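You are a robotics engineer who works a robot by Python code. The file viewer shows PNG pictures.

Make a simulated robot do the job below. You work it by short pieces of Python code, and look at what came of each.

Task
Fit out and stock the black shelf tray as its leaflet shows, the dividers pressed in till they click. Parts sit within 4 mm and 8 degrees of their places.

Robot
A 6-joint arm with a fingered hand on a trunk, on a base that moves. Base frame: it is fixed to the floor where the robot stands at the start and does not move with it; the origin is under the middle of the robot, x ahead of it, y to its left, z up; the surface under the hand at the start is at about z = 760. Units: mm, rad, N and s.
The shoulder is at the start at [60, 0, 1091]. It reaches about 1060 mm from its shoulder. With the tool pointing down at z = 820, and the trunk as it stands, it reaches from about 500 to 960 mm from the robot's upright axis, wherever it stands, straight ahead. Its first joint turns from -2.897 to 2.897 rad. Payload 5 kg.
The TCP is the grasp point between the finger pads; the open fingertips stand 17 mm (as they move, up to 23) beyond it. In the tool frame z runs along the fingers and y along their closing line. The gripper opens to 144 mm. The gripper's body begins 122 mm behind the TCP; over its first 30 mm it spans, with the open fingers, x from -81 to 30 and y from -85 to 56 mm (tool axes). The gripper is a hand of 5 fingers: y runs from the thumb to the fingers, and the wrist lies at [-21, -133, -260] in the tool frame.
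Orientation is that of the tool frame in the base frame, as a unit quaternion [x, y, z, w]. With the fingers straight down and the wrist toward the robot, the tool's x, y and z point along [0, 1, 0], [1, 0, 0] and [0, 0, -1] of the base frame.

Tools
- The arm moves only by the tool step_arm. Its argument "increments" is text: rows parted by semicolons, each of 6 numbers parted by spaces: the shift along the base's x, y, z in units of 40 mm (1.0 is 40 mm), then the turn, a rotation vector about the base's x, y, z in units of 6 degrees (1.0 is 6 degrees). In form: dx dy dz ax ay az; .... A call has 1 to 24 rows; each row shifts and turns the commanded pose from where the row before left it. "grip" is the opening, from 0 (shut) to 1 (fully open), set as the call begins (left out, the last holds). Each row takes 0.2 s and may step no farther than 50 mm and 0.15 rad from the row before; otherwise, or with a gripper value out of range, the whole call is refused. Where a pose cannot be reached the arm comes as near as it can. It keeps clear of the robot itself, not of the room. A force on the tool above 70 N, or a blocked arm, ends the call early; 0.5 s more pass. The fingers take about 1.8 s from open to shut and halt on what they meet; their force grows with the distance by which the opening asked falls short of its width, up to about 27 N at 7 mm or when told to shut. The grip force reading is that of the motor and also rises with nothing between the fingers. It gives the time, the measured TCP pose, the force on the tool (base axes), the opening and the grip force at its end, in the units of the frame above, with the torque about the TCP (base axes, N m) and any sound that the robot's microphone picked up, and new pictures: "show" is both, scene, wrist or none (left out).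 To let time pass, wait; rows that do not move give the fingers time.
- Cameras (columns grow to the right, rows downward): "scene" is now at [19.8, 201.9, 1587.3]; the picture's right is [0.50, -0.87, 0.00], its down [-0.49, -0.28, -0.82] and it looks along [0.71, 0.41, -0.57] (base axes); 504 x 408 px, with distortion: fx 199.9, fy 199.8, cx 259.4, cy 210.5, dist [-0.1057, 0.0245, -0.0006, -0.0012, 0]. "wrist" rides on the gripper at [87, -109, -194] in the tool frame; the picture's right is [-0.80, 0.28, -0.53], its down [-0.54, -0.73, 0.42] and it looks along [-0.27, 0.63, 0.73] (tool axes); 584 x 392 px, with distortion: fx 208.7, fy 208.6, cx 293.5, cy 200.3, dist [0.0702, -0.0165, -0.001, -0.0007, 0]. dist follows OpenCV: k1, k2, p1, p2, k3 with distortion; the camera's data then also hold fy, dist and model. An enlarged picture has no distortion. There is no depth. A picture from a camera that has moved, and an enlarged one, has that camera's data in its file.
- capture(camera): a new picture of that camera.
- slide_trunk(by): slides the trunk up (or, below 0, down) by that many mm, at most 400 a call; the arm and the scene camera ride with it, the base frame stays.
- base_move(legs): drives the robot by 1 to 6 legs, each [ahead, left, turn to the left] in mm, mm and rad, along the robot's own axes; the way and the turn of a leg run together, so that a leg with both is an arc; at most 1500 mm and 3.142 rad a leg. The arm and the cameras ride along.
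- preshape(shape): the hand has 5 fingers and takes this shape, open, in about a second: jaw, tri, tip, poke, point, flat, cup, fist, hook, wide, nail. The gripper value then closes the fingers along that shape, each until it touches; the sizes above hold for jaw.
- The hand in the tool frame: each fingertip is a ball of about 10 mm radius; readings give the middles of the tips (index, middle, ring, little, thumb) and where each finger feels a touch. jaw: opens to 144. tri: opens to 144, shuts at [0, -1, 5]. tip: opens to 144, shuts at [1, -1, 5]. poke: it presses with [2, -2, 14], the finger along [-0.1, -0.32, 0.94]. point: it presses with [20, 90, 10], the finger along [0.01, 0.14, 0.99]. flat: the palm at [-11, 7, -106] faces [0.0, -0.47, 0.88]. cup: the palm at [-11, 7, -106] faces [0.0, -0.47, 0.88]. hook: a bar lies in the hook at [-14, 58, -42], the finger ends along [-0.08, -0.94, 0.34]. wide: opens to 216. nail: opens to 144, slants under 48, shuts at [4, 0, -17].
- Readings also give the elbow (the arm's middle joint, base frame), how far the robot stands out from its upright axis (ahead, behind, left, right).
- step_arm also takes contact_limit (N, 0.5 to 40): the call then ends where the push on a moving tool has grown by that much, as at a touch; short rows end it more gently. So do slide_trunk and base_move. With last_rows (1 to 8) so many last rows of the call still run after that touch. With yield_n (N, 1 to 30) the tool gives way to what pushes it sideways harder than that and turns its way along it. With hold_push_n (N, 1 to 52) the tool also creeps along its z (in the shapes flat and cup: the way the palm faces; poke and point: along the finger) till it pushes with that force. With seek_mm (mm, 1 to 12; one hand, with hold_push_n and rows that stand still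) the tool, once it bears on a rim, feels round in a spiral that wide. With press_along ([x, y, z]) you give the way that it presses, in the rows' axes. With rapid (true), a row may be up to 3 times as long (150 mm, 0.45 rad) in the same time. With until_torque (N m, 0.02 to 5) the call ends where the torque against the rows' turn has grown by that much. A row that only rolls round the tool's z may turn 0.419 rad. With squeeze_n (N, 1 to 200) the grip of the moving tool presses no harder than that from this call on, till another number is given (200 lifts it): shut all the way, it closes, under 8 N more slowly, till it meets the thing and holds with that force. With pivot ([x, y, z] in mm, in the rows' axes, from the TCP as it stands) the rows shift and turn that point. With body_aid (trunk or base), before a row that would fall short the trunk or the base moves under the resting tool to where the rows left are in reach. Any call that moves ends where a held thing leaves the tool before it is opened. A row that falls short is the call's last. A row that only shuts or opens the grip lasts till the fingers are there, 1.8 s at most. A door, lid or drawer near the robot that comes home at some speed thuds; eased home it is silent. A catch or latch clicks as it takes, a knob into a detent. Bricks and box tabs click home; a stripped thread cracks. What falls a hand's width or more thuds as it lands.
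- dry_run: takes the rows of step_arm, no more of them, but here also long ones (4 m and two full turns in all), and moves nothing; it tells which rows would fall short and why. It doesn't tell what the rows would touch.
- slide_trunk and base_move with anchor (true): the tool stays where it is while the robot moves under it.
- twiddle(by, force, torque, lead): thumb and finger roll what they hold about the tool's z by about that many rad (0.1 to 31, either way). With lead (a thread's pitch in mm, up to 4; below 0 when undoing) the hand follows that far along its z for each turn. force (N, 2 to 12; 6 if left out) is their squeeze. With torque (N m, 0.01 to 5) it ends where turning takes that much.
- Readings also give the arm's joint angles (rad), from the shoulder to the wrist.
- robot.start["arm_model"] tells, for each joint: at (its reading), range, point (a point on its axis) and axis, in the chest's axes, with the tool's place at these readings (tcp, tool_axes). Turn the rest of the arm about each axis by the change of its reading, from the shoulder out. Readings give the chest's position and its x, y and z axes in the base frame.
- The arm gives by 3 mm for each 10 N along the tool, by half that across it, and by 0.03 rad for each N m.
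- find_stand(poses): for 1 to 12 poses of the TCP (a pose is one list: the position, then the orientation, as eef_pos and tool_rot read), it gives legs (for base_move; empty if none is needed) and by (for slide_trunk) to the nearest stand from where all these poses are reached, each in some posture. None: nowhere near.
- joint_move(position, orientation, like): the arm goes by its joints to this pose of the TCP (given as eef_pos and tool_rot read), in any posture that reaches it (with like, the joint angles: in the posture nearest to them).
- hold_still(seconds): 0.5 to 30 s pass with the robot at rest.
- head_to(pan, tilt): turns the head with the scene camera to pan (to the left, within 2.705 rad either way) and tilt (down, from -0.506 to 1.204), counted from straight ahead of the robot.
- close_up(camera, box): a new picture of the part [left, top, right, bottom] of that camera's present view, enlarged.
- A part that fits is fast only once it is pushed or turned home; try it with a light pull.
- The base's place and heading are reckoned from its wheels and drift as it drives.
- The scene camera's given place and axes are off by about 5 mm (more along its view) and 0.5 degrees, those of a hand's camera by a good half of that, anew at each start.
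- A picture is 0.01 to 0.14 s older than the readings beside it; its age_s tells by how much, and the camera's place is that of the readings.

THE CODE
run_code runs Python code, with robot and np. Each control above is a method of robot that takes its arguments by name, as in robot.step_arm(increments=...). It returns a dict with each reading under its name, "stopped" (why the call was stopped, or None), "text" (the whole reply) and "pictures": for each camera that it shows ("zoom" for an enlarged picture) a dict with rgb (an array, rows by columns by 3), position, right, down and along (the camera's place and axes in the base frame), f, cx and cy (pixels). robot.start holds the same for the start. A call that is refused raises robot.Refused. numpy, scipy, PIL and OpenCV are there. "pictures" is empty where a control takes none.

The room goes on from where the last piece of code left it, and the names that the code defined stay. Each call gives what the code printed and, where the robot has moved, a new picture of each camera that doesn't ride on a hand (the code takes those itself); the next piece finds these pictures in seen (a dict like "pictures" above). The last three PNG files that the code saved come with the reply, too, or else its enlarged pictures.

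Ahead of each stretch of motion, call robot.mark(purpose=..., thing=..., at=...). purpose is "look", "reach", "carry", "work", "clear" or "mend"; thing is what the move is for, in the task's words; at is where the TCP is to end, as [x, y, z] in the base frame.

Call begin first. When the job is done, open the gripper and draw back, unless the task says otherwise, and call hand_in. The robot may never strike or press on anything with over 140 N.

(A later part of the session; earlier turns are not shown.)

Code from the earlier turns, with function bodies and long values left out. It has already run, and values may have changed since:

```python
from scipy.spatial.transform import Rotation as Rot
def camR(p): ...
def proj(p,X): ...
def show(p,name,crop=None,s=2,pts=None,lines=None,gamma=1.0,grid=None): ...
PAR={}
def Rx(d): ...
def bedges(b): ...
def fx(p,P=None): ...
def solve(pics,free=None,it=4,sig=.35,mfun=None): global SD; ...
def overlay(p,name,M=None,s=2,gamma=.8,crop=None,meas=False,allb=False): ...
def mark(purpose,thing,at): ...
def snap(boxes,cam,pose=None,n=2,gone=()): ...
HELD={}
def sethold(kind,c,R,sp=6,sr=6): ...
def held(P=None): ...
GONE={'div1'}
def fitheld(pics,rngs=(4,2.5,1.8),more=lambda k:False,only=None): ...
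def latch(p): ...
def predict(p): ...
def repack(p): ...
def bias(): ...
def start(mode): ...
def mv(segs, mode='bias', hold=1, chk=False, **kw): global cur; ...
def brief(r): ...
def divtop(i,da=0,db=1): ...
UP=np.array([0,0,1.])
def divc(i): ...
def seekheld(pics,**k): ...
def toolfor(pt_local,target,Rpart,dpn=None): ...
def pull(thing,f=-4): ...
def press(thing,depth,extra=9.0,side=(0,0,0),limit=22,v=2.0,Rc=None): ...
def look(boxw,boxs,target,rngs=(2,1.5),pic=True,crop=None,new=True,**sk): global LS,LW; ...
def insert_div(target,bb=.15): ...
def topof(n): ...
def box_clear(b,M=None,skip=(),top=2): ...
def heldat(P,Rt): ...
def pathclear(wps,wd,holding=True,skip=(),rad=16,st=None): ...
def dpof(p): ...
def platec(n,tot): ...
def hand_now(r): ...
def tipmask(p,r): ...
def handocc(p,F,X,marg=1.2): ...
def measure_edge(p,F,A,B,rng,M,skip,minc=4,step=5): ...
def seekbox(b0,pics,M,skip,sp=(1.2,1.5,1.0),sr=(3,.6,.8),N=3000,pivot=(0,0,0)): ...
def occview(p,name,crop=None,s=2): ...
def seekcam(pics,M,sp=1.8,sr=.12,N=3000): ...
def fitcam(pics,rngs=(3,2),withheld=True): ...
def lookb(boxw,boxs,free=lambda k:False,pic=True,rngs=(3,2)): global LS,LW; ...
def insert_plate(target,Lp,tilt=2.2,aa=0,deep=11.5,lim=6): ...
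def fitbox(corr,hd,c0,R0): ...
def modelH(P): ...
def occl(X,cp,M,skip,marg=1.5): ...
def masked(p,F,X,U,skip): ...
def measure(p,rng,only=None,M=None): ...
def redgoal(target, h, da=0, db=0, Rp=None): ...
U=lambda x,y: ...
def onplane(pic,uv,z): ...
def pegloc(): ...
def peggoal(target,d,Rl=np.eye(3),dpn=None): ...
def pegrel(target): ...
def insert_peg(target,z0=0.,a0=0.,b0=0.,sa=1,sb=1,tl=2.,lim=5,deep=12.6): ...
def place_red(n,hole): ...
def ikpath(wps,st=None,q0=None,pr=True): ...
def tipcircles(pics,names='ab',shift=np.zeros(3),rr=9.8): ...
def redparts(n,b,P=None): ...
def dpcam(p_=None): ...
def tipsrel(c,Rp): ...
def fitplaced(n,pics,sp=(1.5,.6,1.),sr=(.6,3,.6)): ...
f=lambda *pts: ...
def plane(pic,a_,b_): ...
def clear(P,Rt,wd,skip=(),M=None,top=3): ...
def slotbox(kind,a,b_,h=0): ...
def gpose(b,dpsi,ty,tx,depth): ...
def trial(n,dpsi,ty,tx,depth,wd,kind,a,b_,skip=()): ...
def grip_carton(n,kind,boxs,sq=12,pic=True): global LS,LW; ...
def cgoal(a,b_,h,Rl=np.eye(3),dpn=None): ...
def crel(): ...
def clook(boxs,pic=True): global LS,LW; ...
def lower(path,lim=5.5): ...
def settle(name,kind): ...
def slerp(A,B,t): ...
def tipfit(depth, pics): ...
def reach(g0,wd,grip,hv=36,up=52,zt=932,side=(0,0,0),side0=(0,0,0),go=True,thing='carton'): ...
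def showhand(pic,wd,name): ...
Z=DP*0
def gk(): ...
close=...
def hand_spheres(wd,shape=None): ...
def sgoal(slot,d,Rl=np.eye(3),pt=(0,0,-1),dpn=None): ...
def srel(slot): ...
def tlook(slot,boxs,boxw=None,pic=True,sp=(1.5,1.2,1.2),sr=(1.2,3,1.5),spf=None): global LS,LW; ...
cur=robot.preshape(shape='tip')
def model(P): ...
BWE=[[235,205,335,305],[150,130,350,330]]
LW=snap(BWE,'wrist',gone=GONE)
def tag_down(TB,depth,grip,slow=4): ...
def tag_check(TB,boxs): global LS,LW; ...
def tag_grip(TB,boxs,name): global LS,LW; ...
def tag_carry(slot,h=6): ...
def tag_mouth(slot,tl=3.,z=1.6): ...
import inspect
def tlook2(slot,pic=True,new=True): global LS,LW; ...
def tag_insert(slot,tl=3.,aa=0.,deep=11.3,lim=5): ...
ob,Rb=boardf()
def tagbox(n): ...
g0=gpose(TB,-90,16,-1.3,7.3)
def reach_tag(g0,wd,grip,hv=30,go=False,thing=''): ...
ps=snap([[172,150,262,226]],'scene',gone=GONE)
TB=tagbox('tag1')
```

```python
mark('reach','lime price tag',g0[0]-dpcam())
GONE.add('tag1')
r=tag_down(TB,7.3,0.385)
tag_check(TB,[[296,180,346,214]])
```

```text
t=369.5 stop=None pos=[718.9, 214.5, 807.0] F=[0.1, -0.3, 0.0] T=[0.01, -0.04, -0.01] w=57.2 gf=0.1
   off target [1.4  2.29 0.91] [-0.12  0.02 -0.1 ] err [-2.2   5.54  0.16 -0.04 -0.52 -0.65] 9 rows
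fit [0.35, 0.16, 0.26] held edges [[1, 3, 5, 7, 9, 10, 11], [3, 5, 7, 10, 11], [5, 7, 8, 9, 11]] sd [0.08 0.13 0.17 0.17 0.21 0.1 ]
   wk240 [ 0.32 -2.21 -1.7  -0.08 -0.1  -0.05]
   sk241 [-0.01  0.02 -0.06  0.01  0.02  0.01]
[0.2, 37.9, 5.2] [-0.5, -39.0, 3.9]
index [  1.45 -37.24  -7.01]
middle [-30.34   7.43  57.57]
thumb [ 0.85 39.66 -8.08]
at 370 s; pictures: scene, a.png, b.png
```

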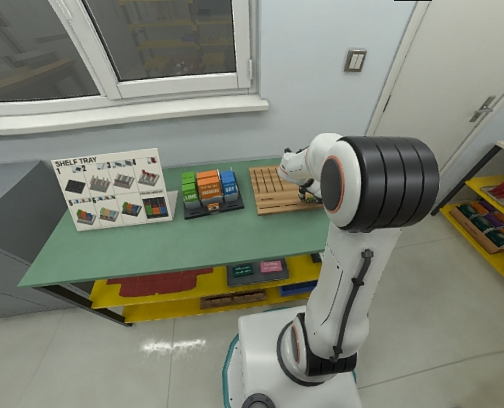

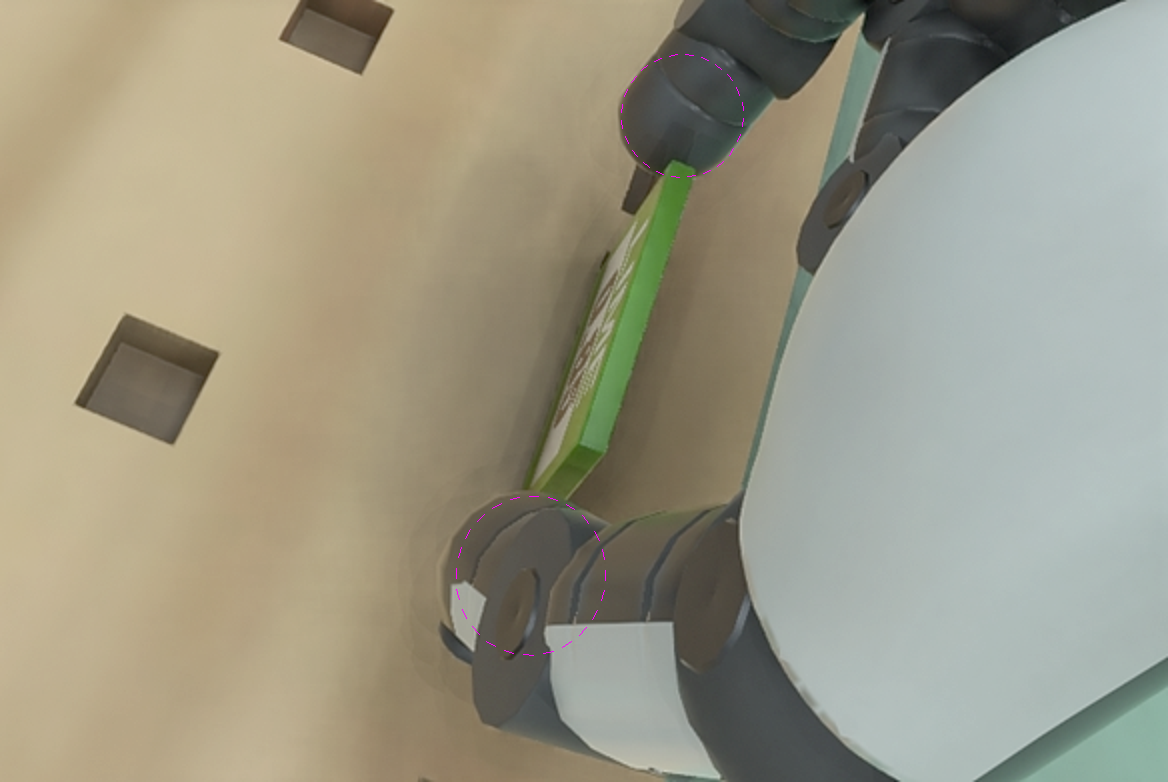

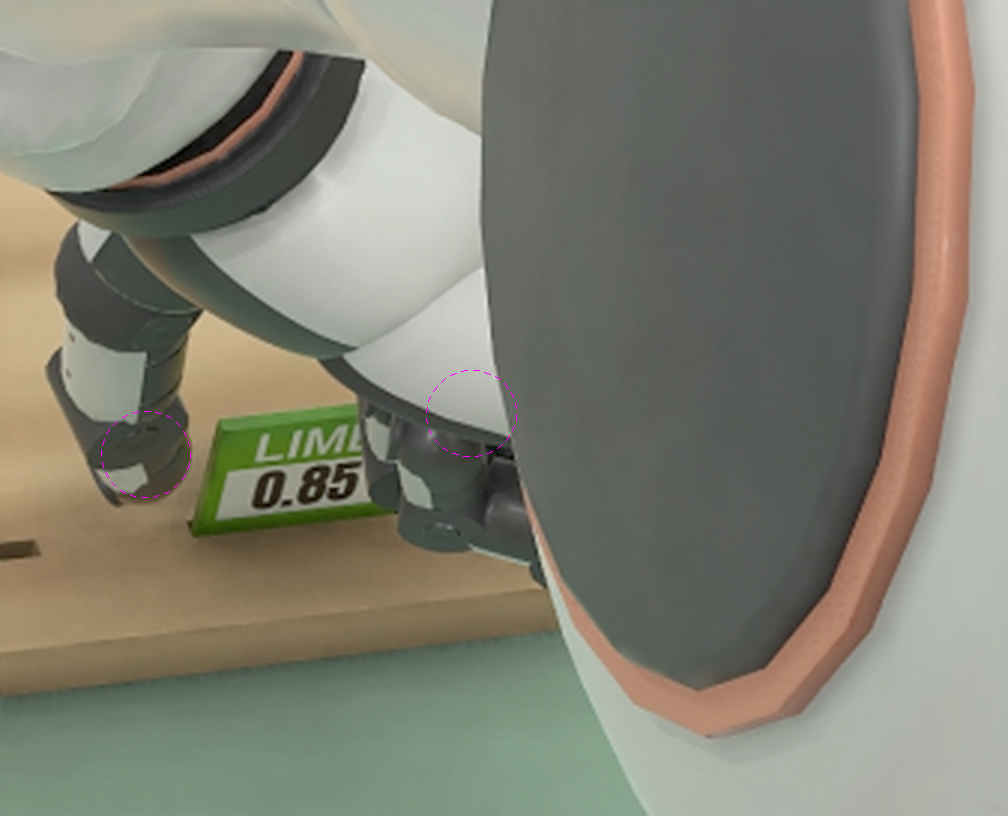

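```python
P,Rt=start('meas')
r=mv([([(P+TB[1]@[-1.8,-1.3,0.1],None)],dict(v=3,ease=False))],mode='meas')
tag_check(TB,[])
```

```text
t=370.0 stop=None pos=[716.4, 211.8, 807.0] F=[-0.1, 0.4, -0.6] T=[-0.01, 0.03, 0.0] w=57.2 gf=0.2
   off target [-1.15 -0.94 -0.1 ] [0.1  0.13 0.02] err [-3.35  4.6   0.06  0.06 -0.39 -0.64] 2 rows
fit [0.32, 0.19] held edges [[1, 3, 5, 7, 9, 10, 11], [3, 5, 7, 10, 11]] sd [0.08 0.13 0.17 0.19 0.21 0.1 ]
   wk242 [-0.42 -1.44 -1.22 -0.08 -0.03  0.05]
[0.2, 37.9, 5.2] [-0.5, -39.0, 3.9]
index [ -0.18 -38.94  -6.96]
middle [-31.83   5.58  57.8 ]
thumb [-0.76 37.96 -7.83]
at 370 s; pictures: scene, a.png
```

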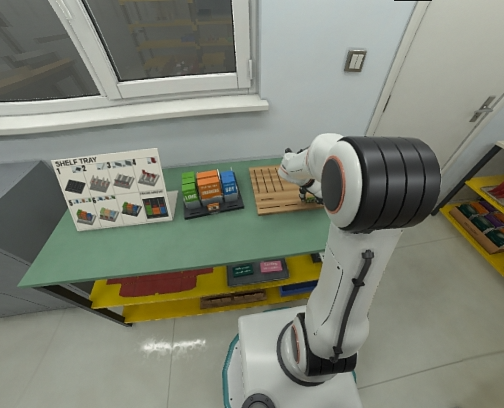

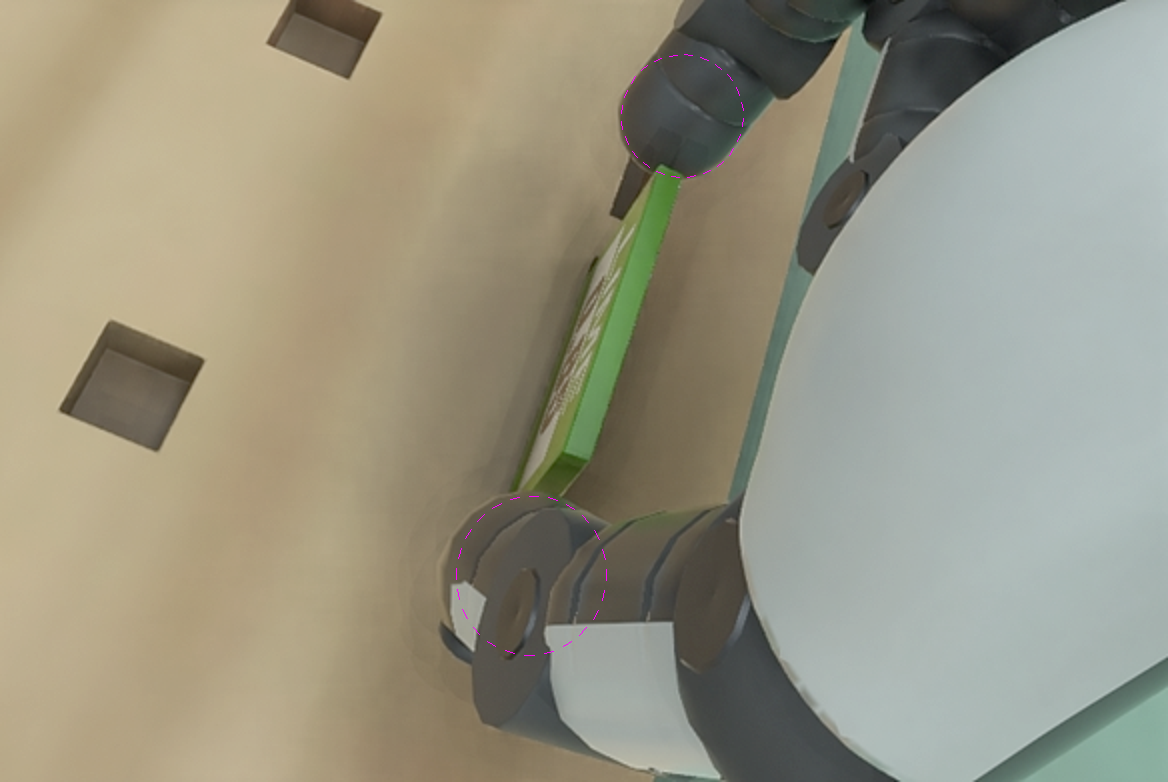

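```python
tag_grip(TB,[[296,180,346,214]],'lime')
tlook('gslot1',[[296,176,346,210]],boxw=BWE,spf=(.3,.8))
wps=tag_carry('gslot1')
```

```text
t=371.5 stop=None pos=[716.4, 211.9, 807.1] F=[0.9, -0.4, -0.6] T=[0.04, -0.01, 0.01] w=42.9 gf=20.3 mean force=[0.15, -0.11, 0.18] touch=[[0.3, 24.1, 5.1], None, None, None, [0.5, -23.4, 3.2]]
[-0.3, 30.2, 4.7] [0.1, -32.2, 4.3]
seek [-0.36  0.36  0.37  0.04  1.12 -0.66]
fit [0.36, 0.18, 0.25] held edges [[1, 5, 7, 10], [5, 7, 10], [5, 7, 8, 9, 11]] sd [0.1  0.23 0.32 0.41 0.29 0.16]
   wk243 [-0.29 -1.41 -1.12 -0.07 -0.02  0.05]
   sk244 [-0.06  0.04 -0.    0.01  0.01 -0.  ]
moved [-0.41  0.17  0.52] [-0.47  1.09 -0.52]
index [ -0.41 -31.45  -7.52]
middle [-35.07   6.52  65.89]
thumb [-0.07 30.95 -7.97]
t=372.6 stop=None pos=[717.5, 211.9, 822.2] F=[-0.1, -0.4, 0.2] T=[0.01, 0.01, 0.01] w=42.3 gf=20.4 touch=[[0.3, 24.5, 4.7], None, None, None, [-0.7, -24.0, 4.6]]
   off target [1.1 0.  0.1] [0. 0. 0.] err [-2.25  4.7   0.26 -0.02 -0.52 -0.76] 3 rows
fit [0.23, 0.17, 0.33] held edges [[1, 5, 6, 7, 10], [5, 6, 7, 10], [4, 5, 7, 8, 9, 11]] sd [0.07 0.18 0.25 0.27 0.15 0.13]
   wk245 [ 0.4  -1.26 -0.12 -0.01 -0.08  0.05]
   sk246 [-0.06  0.09  0.01  0.02  0.02  0.01]
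rel gslot1 [[-65.37, -485.94, 3.18], [-68.28, -509.77, 3.33], [-71.2, -533.6, 3.49]] rot [-0.34  0.44 -6.97]
   moved in hand [ 0.26  0.09 -0.12] [ 0.12 -0.7  -0.3 ]
hand [(13.9, 'T2'), (21.8, 'P2'), (21.9, 'P1'), (25.0, 'K2')] part [(6.0, 'tray'), (9.8, 'T2'), (14.3, 'board'), (28.2, 'P1')]
at 373 s; pictures: scene, c.png, a.png, b.png
```

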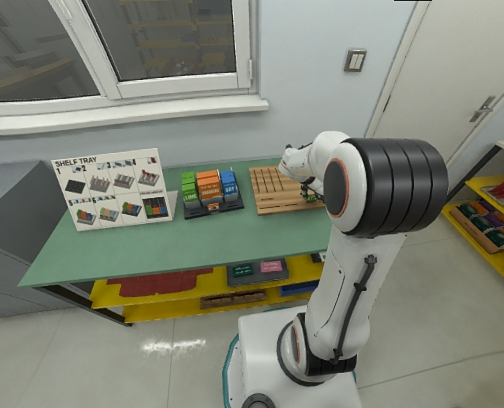

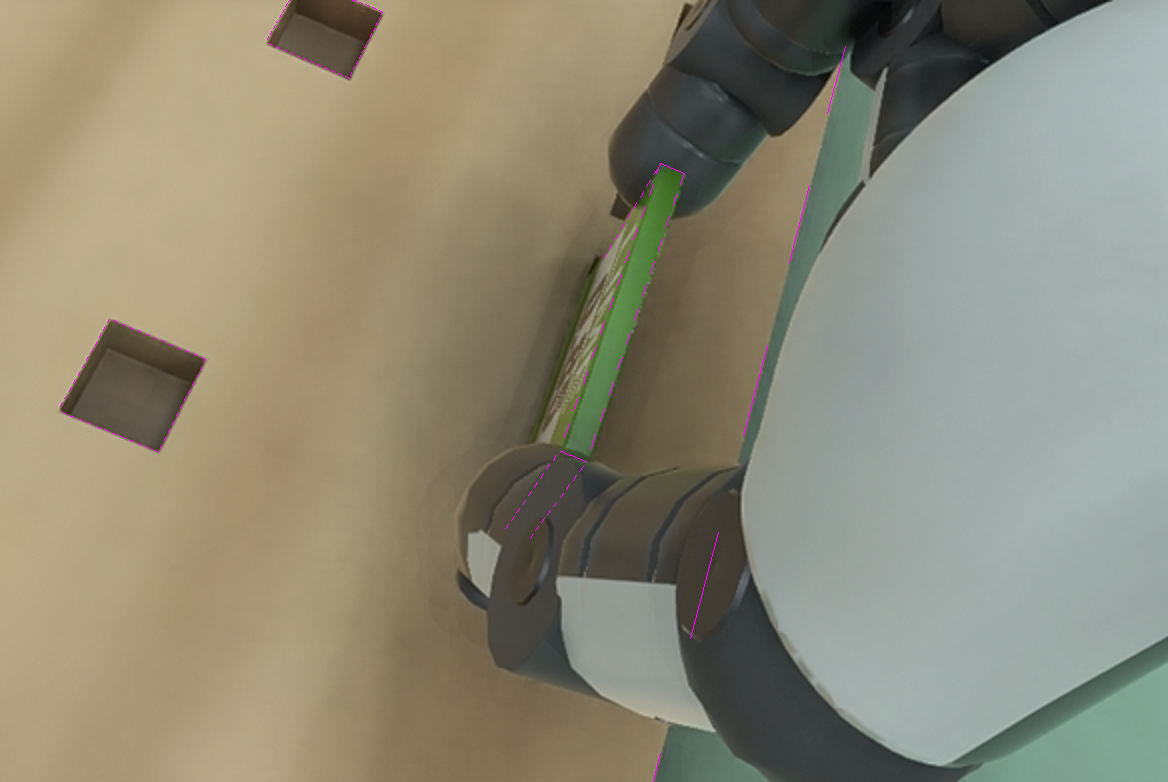

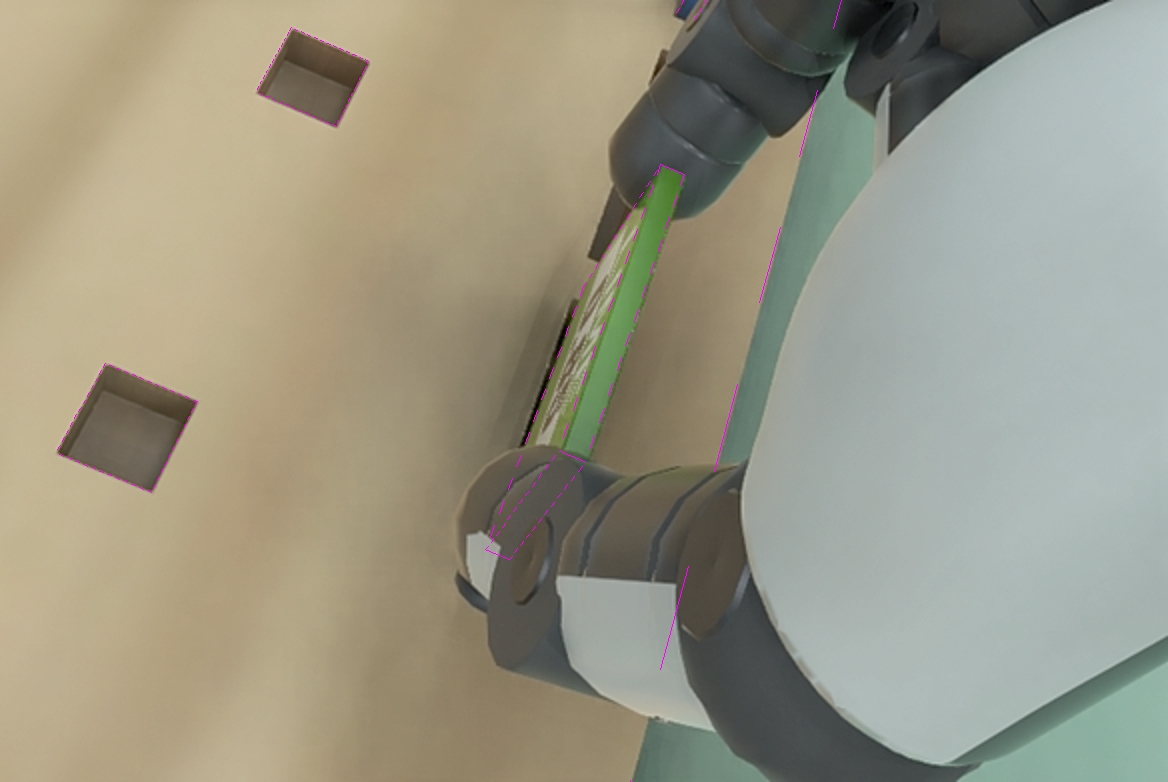

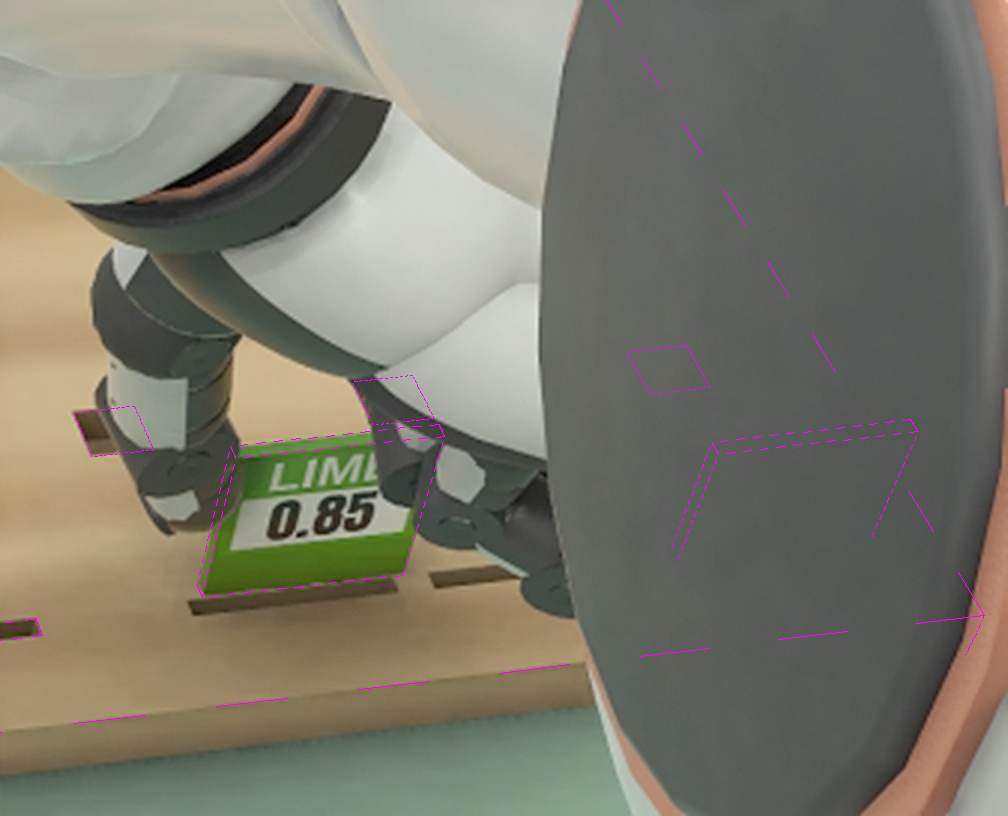

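```python
P,Rt=start('bias')
wps=[(P+np.array([0,0,22.])+Rb@[0,10,0],None),sgoal('gslot3',[-26,-60,56],dpn=Z),sgoal('gslot2',[-20,32,56],dpn=Z),sgoal('gslot1',[-4,-3,30],Rx(-1),dpn=Z),sgoal('gslot1',[0,0,7],Rx(-2),dpn=Z)]
pathclear(wps,48,rad=16)
r=mv([(wps,dict(v=40,rad=16))],chk=True)
tlook2('gslot1')
```

```text
hand [(16.0, 'T2'), (22.1, 'P1'), (22.5, 'P2'), (25.1, 'K2')] part [(6.2, 'tray'), (14.2, 'board'), (14.9, 'T2'), (28.2, 'P1')]
ik err 0.0 min [-0.81  0.12  1.32 -1.26  1.01  1.91] max [ 0.08  0.67  2.04 -1.18  1.81  1.97] step [0.08 0.1  0.11 0.02 0.07 0.02]
t=376.9 stop=None pos=[583.9, 709.0, 825.0] F=[0.3, 0.6, 0.0] T=[-0.01, -0.02, 0.03] w=42.2 gf=20.0 touch=[[0.0, 23.7, 5.3], None, None, None, [-1.0, -23.6, 3.7]]
   off target [ 1.78  1.38 -0.76] [ 0.32  0.14 -0.21] err [-1.12  4.87 -0.71  0.43 -0.54 -0.69] 17 rows
all   rel gslot1 [[2.37, 25.24, 6.38], [2.28, 1.24, 7.09], [2.2, -22.77, 7.8]] rot [-1.7  -0.01 -0.2 ]
fixed rel gslot1 [[2.35, 25.54, 6.98], [2.26, 1.54, 7.66], [2.17, -22.46, 8.33]] rot [-1.61  0.08 -0.21]
[0.28, 0.3, 0.59] ['D1', 'D2', 'P1', 'P2', 'P3', 'T2', 'board', 'bs2', 'gslot3', 'hole14', 'tray']
at 377 s; pictures: scene, a.png, b.png
```

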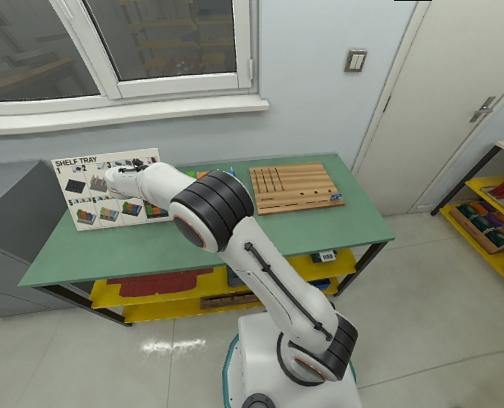

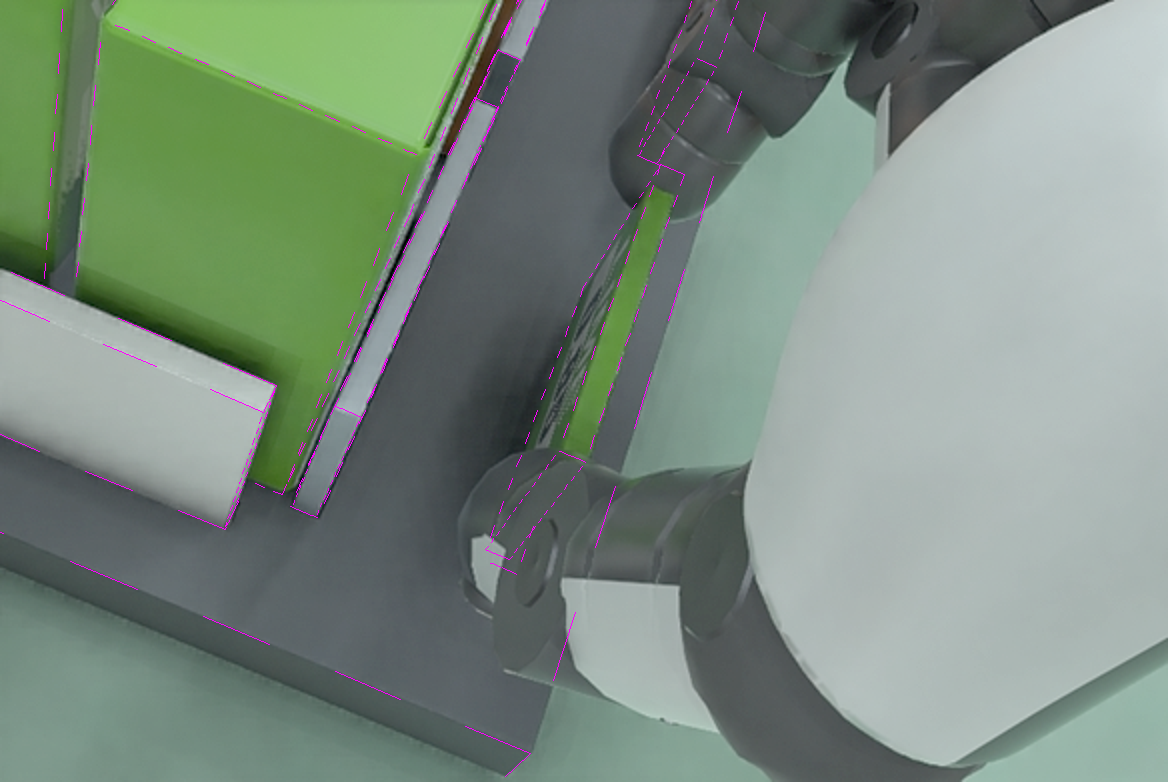

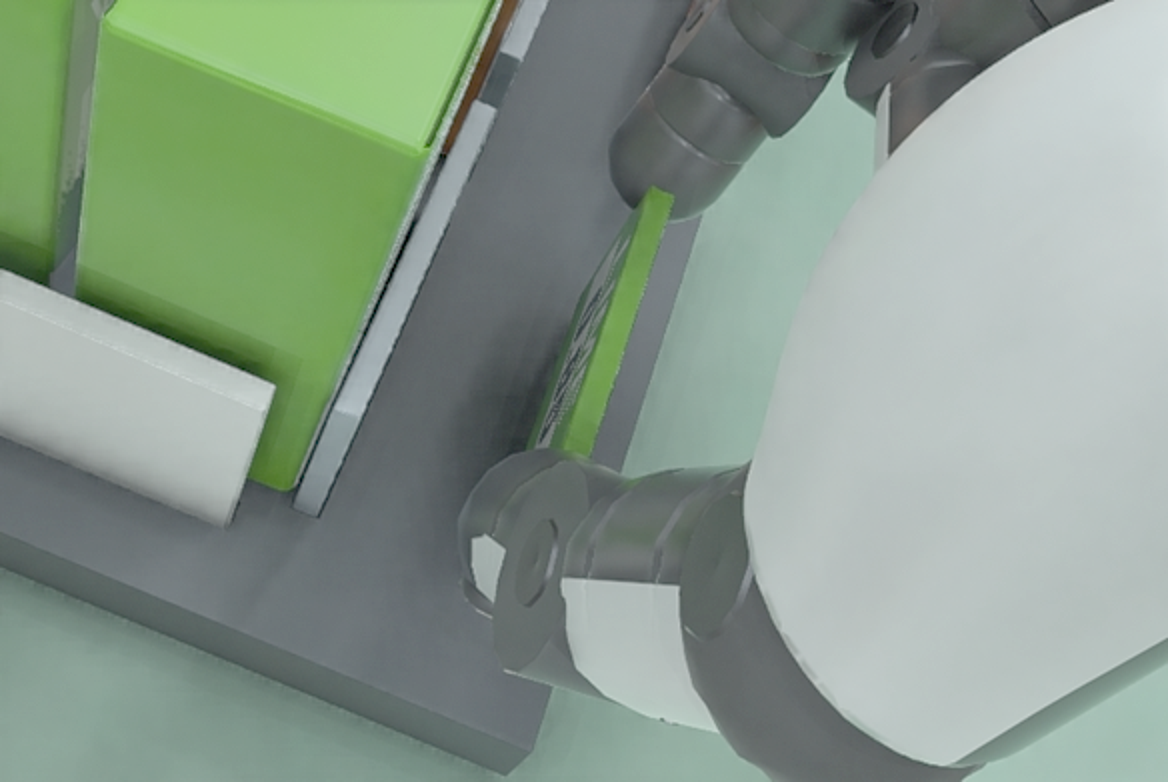

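```python
old=HELD['inc'];predict(LW[0]);h=held();h0=h
best=None
# hand-picked start: rotate about the thumb contact
piv=h[0]+h[1]@[0,24,22.1-7.5]
for ang in(0,3,5,7,9):
    Rr=h0[1]@Rx(ang)@h0[1].T
    c=piv+Rr@(h0[0]-piv);Rn=Rr@h0[1]
    sethold('g',c,Rn,1,2)
    pts=[c+Rn@np.array(l)*1 for l in([1.95,-24,22.1],[-1.95,-24,22.1],[1.95,24,22.1],[-1.95,24,22.1],[1.95,-24,-22.1])]
    print(ang,[np.round(proj(LW[0],x),0) for x in pts] if 'proj' in globals() else '')
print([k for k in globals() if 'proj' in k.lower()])
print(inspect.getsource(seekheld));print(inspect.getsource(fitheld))
```

```text
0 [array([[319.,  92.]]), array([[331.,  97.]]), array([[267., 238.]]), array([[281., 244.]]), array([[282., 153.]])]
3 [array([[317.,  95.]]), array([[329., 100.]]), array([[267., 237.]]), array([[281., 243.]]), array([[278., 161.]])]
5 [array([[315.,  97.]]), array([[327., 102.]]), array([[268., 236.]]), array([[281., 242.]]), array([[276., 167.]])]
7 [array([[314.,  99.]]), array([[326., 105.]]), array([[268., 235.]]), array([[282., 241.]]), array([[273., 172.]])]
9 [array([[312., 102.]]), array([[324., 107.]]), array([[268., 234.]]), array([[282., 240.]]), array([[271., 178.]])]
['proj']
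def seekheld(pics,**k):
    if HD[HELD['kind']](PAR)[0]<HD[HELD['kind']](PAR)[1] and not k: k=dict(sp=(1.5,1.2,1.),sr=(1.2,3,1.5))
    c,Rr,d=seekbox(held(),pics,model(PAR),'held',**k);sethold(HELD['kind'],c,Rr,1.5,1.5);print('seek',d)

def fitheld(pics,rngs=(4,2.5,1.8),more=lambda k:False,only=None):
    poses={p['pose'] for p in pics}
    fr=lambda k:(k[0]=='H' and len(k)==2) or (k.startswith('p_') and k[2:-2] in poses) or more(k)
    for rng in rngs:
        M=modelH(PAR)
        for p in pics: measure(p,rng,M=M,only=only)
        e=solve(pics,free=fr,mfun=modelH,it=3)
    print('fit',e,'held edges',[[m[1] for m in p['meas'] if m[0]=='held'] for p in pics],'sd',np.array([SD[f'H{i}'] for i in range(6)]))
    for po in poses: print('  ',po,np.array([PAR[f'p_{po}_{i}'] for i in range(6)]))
at 377 s; pictures: none, as the robot has not moved
```

```python
show(LW[2],'a',gamma=.6);print(LW[2]['rgb'].shape)
show(LW[0],'b',gamma=.6,crop=[270,40,390,140],s=8)
```

```text
(391, 584, 3)
at 377 s; pictures: a.png, b.png
```

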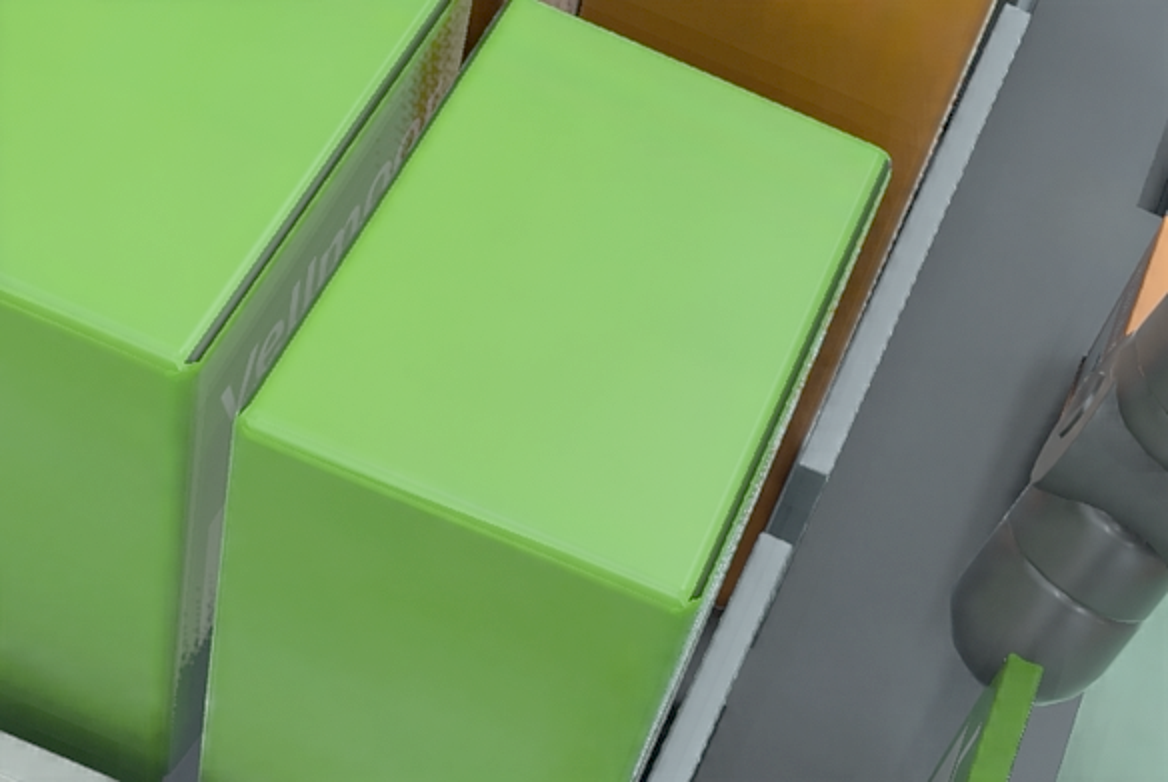

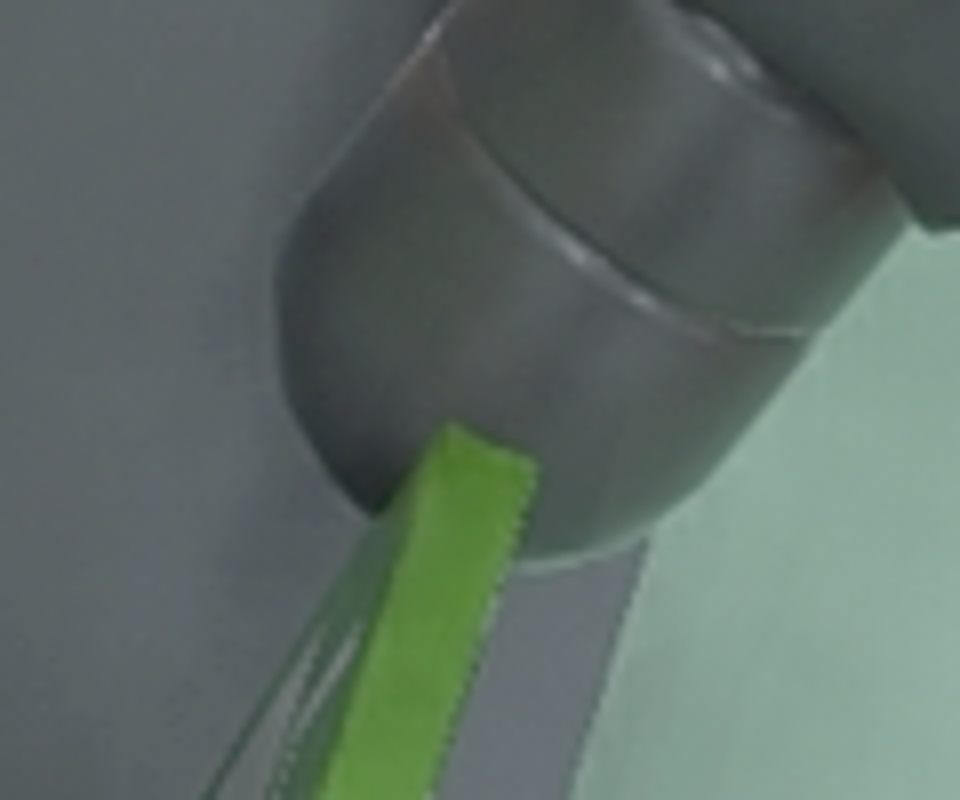

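```python
F=fx(LW[0])
for ang in(0,3,5,7,9):
    Rr=h0[1]@Rx(ang)@h0[1].T
    c=piv+Rr@(h0[0]-piv);Rn=Rr@h0[1]
    pts=[c+Rn@np.array(l)*1 for l in([1.95,-24,22.1],[-1.95,-24,22.1],[1.95,24,22.1],[-1.95,24,22.1],[1.95,-24,-22.1])]
    print(ang,np.round(proj(F,pts),1).tolist())
LX=snap([[262,222,312,272],[262,250,312,290]],'wrist',gone=GONE,pose=LW[0]['pose'],n=4)
show(LX[0],'a',gamma=.5);show(LW[0],'b',gamma=.5,crop=[240,70,360,250],s=5)
```

```text
0 [[330.2, 81.9], [342.0, 87.1], [279.2, 225.1], [292.6, 230.9], [291.6, 143.2]]
3 [[328.0, 85.0], [339.7, 90.2], [279.7, 223.8], [293.1, 229.5], [287.9, 151.0]]
5 [[326.5, 87.3], [338.1, 92.4], [280.0, 222.9], [293.4, 228.7], [285.5, 156.3]]
7 [[325.0, 89.6], [336.5, 94.7], [280.2, 222.0], [293.6, 227.8], [283.0, 161.7]]
9 [[323.4, 92.1], [334.9, 97.2], [280.5, 221.2], [293.9, 227.0], [280.5, 167.1]]
at 377 s; pictures: a.png, b.png
```

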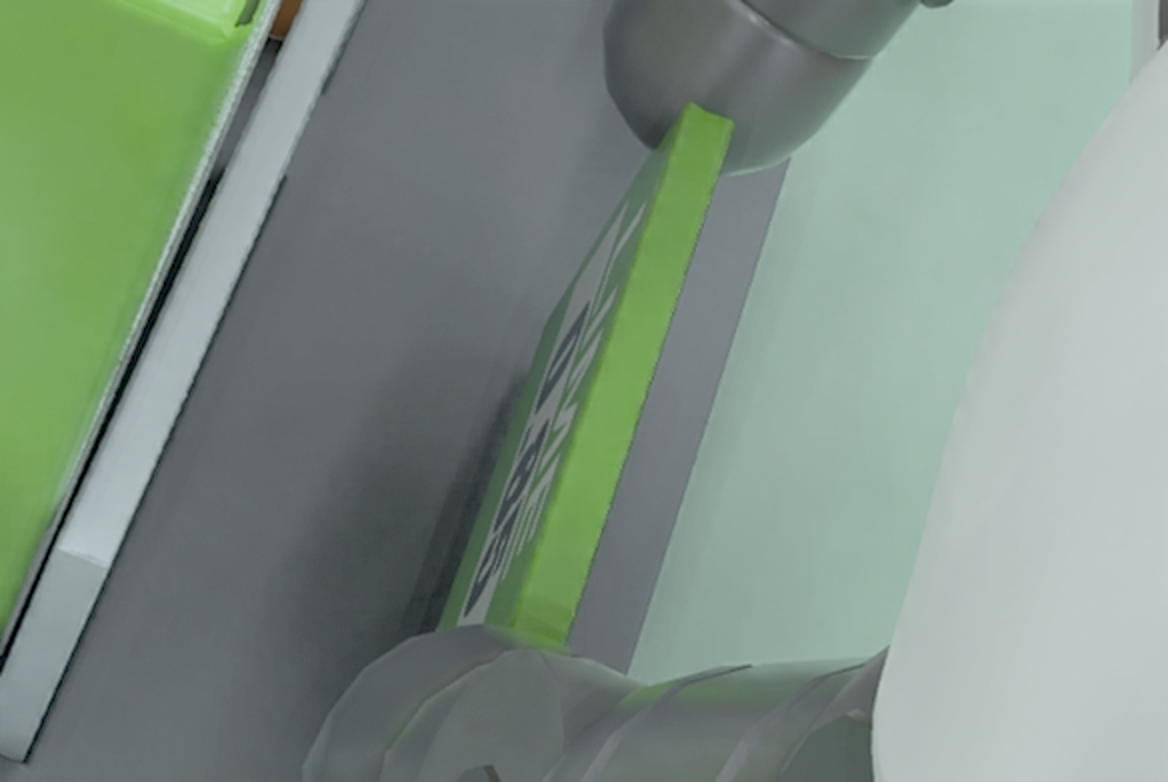

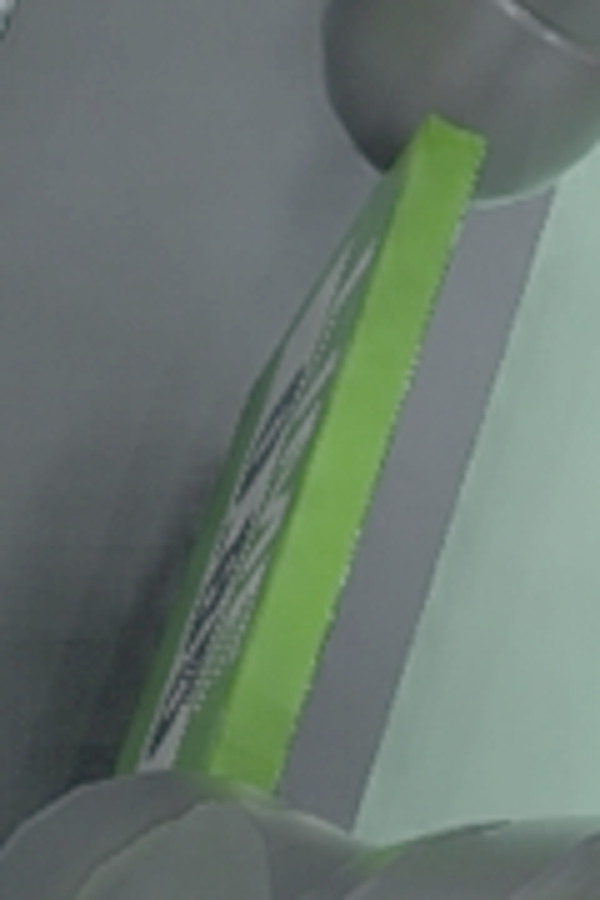

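```python
A,B=bedges(h0)
for k in range(12): print(k,np.round(h0[1].T@(A[k]-h0[0])),np.round(h0[1].T@(B[k]-h0[0])))
print(cur['fingertips'],cur['touch']); tipsrel(h0[0]+h0[1][:,2]*22.1,h0[1])
```

```text
0 [ -2. -24. -22.] [  2. -24. -22.]
1 [ -2. -24.  22.] [  2. -24.  22.]
2 [ -2.  24. -22.] [  2.  24. -22.]
3 [-2. 24. 22.] [ 2. 24. 22.]
4 [ -2. -24. -22.] [ -2.  24. -22.]
5 [ -2. -24.  22.] [-2. 24. 22.]
6 [  2. -24. -22.] [  2.  24. -22.]
7 [  2. -24.  22.] [ 2. 24. 22.]
8 [ -2. -24. -22.] [ -2. -24.  22.]
9 [ -2.  24. -22.] [-2. 24. 22.]
10 [  2. -24. -22.] [  2. -24.  22.]
11 [  2.  24. -22.] [ 2. 24. 22.]
[[-0.3, 30.2, 4.7], [-11.5, -2.7, -82.6], [-35.5, -6.2, -93.1], [-52.7, -8.0, -101.0], [-0.6, -32.9, 4.0]] [[0.0, 23.7, 5.3], None, None, None, [-1.0, -23.6, 3.7]]
index [ -0.32 -31.51  -7.31]
middle [-35.94   2.67  72.64]
thumb [-1.07 31.59 -7.85]
at 377 s; pictures: none, as the robot has not moved
```

```python
def refit(pics,b0,sp=(.8,.25,3),sr=(4,2,.8)):
    for p in pics: tipmask(p,cur)
    c,Rr,d=seekbox(b0,pics,model(PAR),'held',sp=sp,sr=sr,pivot=(0,0,.67),N=6000);print('seek',d)
    sethold('g',c,Rr,.6,1.5)
    for rng in(2.5,1.8,1.5):
        M=modelH(PAR)
        for p in pics:
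            measure(p,rng,M=M,only=lambda n:n=='held');p['meas']=[m for m in p['meas'] if m[1] not in(1,3)];repack(p)
        e=solve(pics,free=lambda k:k[0]=='H' and len(k)==2,mfun=modelH,it=3)
    h=held();print(e,[[m[1] for m in p['meas']] for p in pics],'sd',np.array([SD[f'H{i}'] for i in range(6)]))
    print('rel b0',b0[1].T@(h[0]-b0[0]),np.degrees(Rot.from_matrix(b0[1].T@h[1]).as_rotvec()));tipsrel(h[0]+h[1][:,2]*22.1,h[1])
refit([LW[0],LX[0],LX[1]],h0);srel('gslot1')
overlay(LX[0],'a',M=modelH(PAR),gamma=.5)
```

```text
seek [-1.14 -0.03 -5.74  2.69  3.35  0.41]
[0.23, 0.38, 0.17] [[5, 6, 7, 10], [5, 6, 7, 10], [5, 6, 7]] sd [0.18 0.45 0.51 0.97 0.41 0.16]
rel b0 [-2.05  0.75 -5.92] [2.88 3.3  0.39]
index [  0.27 -31.18   0.26]
middle [-39.59   7.18  76.21]
thumb [ 0.07 31.81 -3.48]
rel gslot1 [[-1.1, 27.25, 2.3], [-1.06, 3.24, 1.76], [-1.02, -20.76, 1.23]] rot [1.27 3.38 0.13]
at 377 s; pictures: a.png
```

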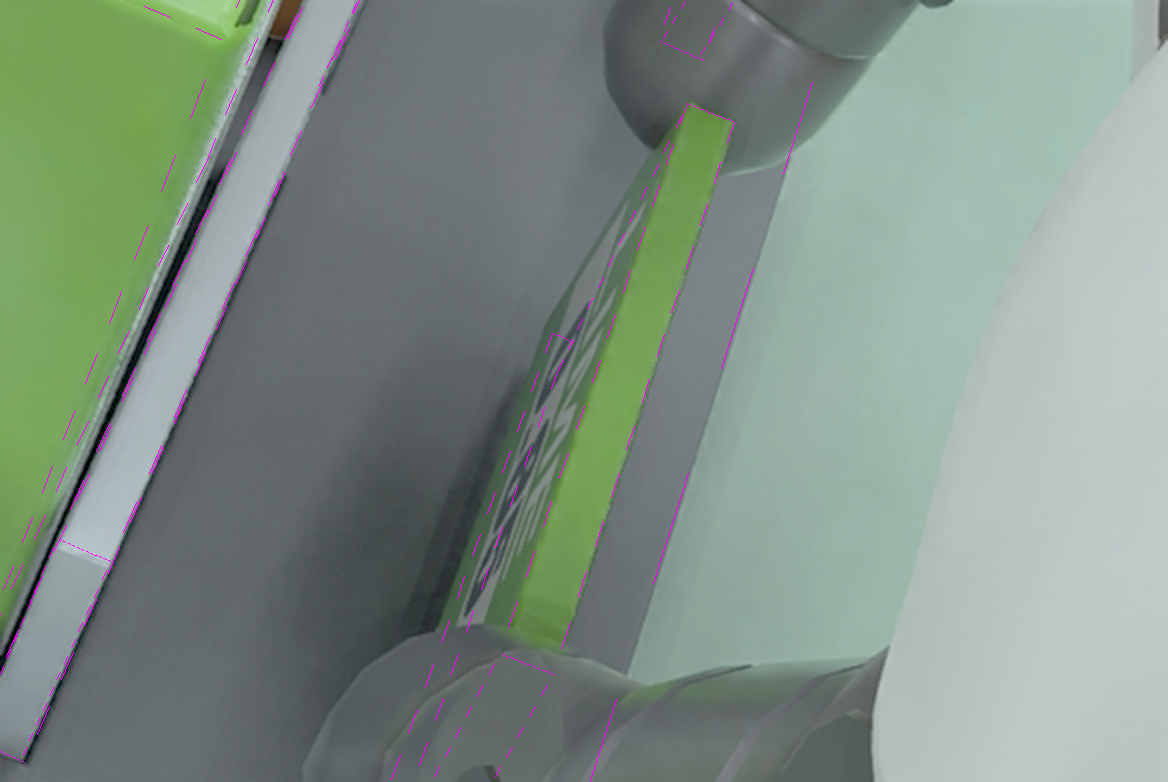

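```python
from scipy.optimize import least_squares
def tipw():
    P,Rt=start('meas');T=np.array(cur['fingertips']);d=dpcam();return P+d+Rt@T[0],P+d+Rt@T[4]
def manfit(p,b0,lines,pts,clip=None,sym=.4,show_=True):
    F=fx(p);ti,tt=tipw();hd=b0[2]
    def mk(x): return b0[0]+b0[1]@x[:3],b0[1]@Rot.from_rotvec(np.radians(x[3:])).as_matrix()
    def res(x):
        c,Rn=mk(x);A,B=bedges((c,Rn,hd,'box'));r=[]
        for k,U in lines.items():
            ab=proj(F,[A[k],B[k]]);d=(ab[1]-ab[0])/np.linalg.norm(ab[1]-ab[0])
            for u in U: u=(np.array(u)+.5)/2-.5;r.append(np.cross(d,u-ab[0])/.7)
        for l,u in pts: u=(np.array(u)+.5)/2-.5;r+=list((proj(F,[c+Rn@(np.array(l)*hd)])[0]-u)/1.2)
        li,lt=Rn.T@(ti-c),Rn.T@(tt-c);r.append((li[1]+lt[1])/sym);r+=[li[0]/1.5,lt[0]/1.5]
        if clip is not None:
            u=(np.array(clip)+.5)/2-.5;ray=np.array([(u[0]-F['cx'])/F['f'],(u[1]-F['cy'])/F['f'],1])@camR(F);ray/=np.linalg.norm(ray)
            w=ti-F['position'];t=w@ray;X=F['position']+ray*(t-np.sqrt(100-(w@w-t*t)));r.append(((Rn.T@(X-c))[2]-hd[2])/1.)
        return np.r_[r,x/np.array([3,3,8,8,5,3])]
    s=least_squares(res,np.zeros(6));c,Rn=mk(s.x);print('x',s.x,'sd',np.sqrt(np.diag(np.linalg.inv(s.jac.T@s.jac))),'res',np.round(s.fun[:-6],1));sethold('g',c,Rn,.3,.5);tipsrel(c+Rn[:,2]*22.1,Rn)
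LN={10:[(655,150),(600,238)],6:[(505,443),(440,630)],7:[(668,165),(512,622)],5:[(720,178),(567,645)]}
manfit(LX[0],h0,LN,[((1,-1,-1),(545,327))]);srel('gslot1')
manfit(LX[0],h0,LN,[((1,-1,-1),(545,327))],clip=(712,114));srel('gslot1')
overlay(LX[0],'a',M=modelH(PAR),gamma=.5)
```

```text
x [-0.55  0.47 -2.01  1.44  0.35  0.54] sd [0.18 0.31 1.52 1.01 0.13 0.23] res [ 0.5 -0.5  0.3 -0.8  0.5  0.9 -0.8 -0.5  0.7  0.2 -0.1 -0.1 -0.2]
index [ -0.17 -31.55  -4.49]
middle [-35.95   4.97  74.35]
thumb [-0.33 31.52 -6.63]
rel gslot1 [[1.44, 26.52, 5.56], [1.57, 2.51, 5.63], [1.71, -21.5, 5.7]] rot [-0.17  0.44  0.32]
x [-0.66  0.3  -2.95  0.89  0.32  0.65] sd [0.12 0.24 0.99 0.71 0.13 0.18] res [ 0.1 -0.6  0.2 -0.8  0.4  1.  -1.1 -0.6  0.6  0.1  0.1 -0.1 -0.1 -0.5]
index [ -0.12 -31.53  -3.86]
middle [-35.79   4.29  75.35]
thumb [-0.15 31.56 -5.38]
rel gslot1 [[1.29, 26.11, 4.39], [1.47, 2.1, 4.69], [1.66, -21.91, 5.0]] rot [-0.73  0.41  0.44]
at 377 s; pictures: a.png
```

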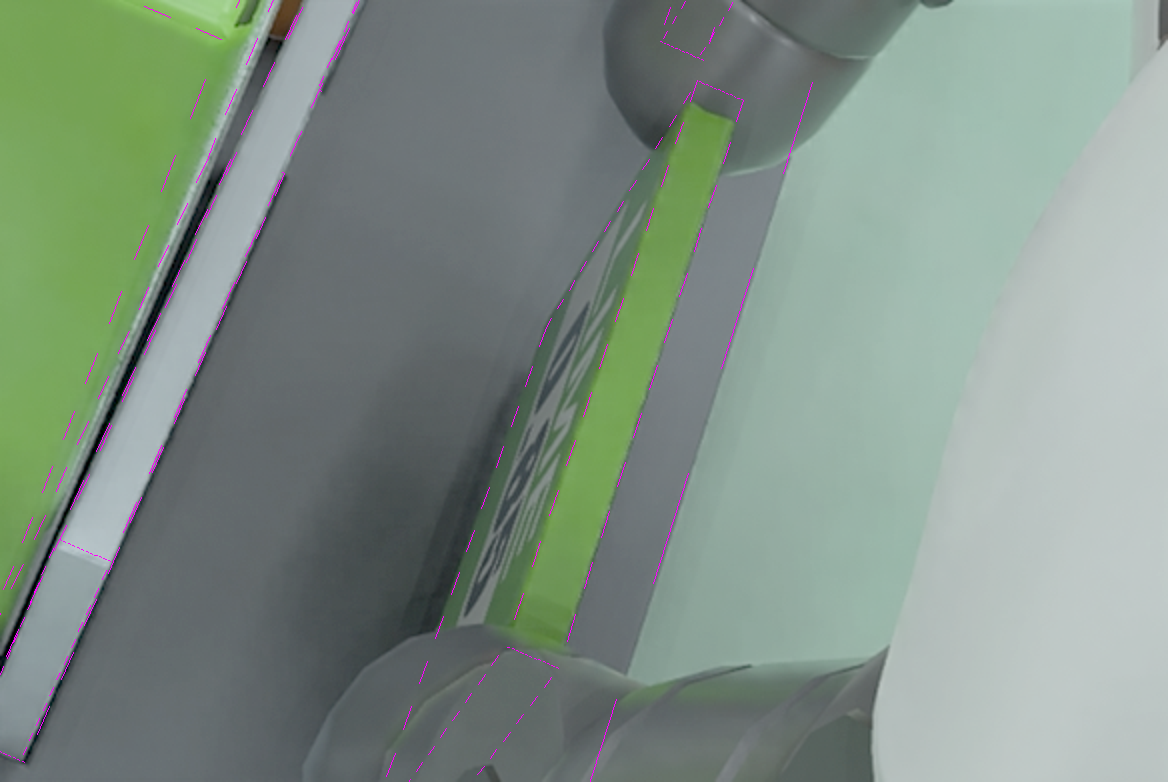

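```python
latch(LW[0]);print(HELD['dp'])
mark('carry','lime price tag into the left front slot',sgoal('gslot1',[0,0,-10])[0])
r=tag_mouth('gslot1',tl=3.2,z=2.0)
tlook2('gslot1',pic=False)
LX=snap([[262,222,312,272]],'wrist',gone=GONE,pose=LW[0]['pose'],n=4);overlay(LX[0],'a',M=modelH(PAR),gamma=.5);show(LX[0],'b',gamma=.5)
```

```text
[ 0.06  1.59 -0.04]
t=378.0 stop=None pos=[583.1, 707.0, 824.1] F=[0.7, 0.8, -0.2] T=[0.02, -0.04, 0.0] w=42.2 gf=19.9 touch=[[-0.2, 24.3, 5.1], None, None, None, [-0.9, -24.2, 4.1]]
   off target [ 0.43 -0.25  0.52] [-0.29  0.14 -0.05] err [-0.69  4.61 -0.19  0.16 -0.43 -0.71] 4 rows
all   rel gslot1 [[-0.46, 23.43, 0.95], [-0.45, -0.54, 2.36], [-0.44, -24.5, 3.77]] rot [-3.36  0.22  0.02]
fixed rel gslot1 [[-0.5, 23.75, 1.55], [-0.48, -0.22, 2.91], [-0.47, -24.19, 4.27]] rot [-3.26  0.31  0.03]
[0.22, 0.32, 0.51] ['D1', 'D2', 'P1', 'P2', 'P3', 'R1rib', 'T2', 'board', 'bs2', 'gslot3', 'hole14', 'tray']
at 378 s; pictures: scene, a.png, b.png
```

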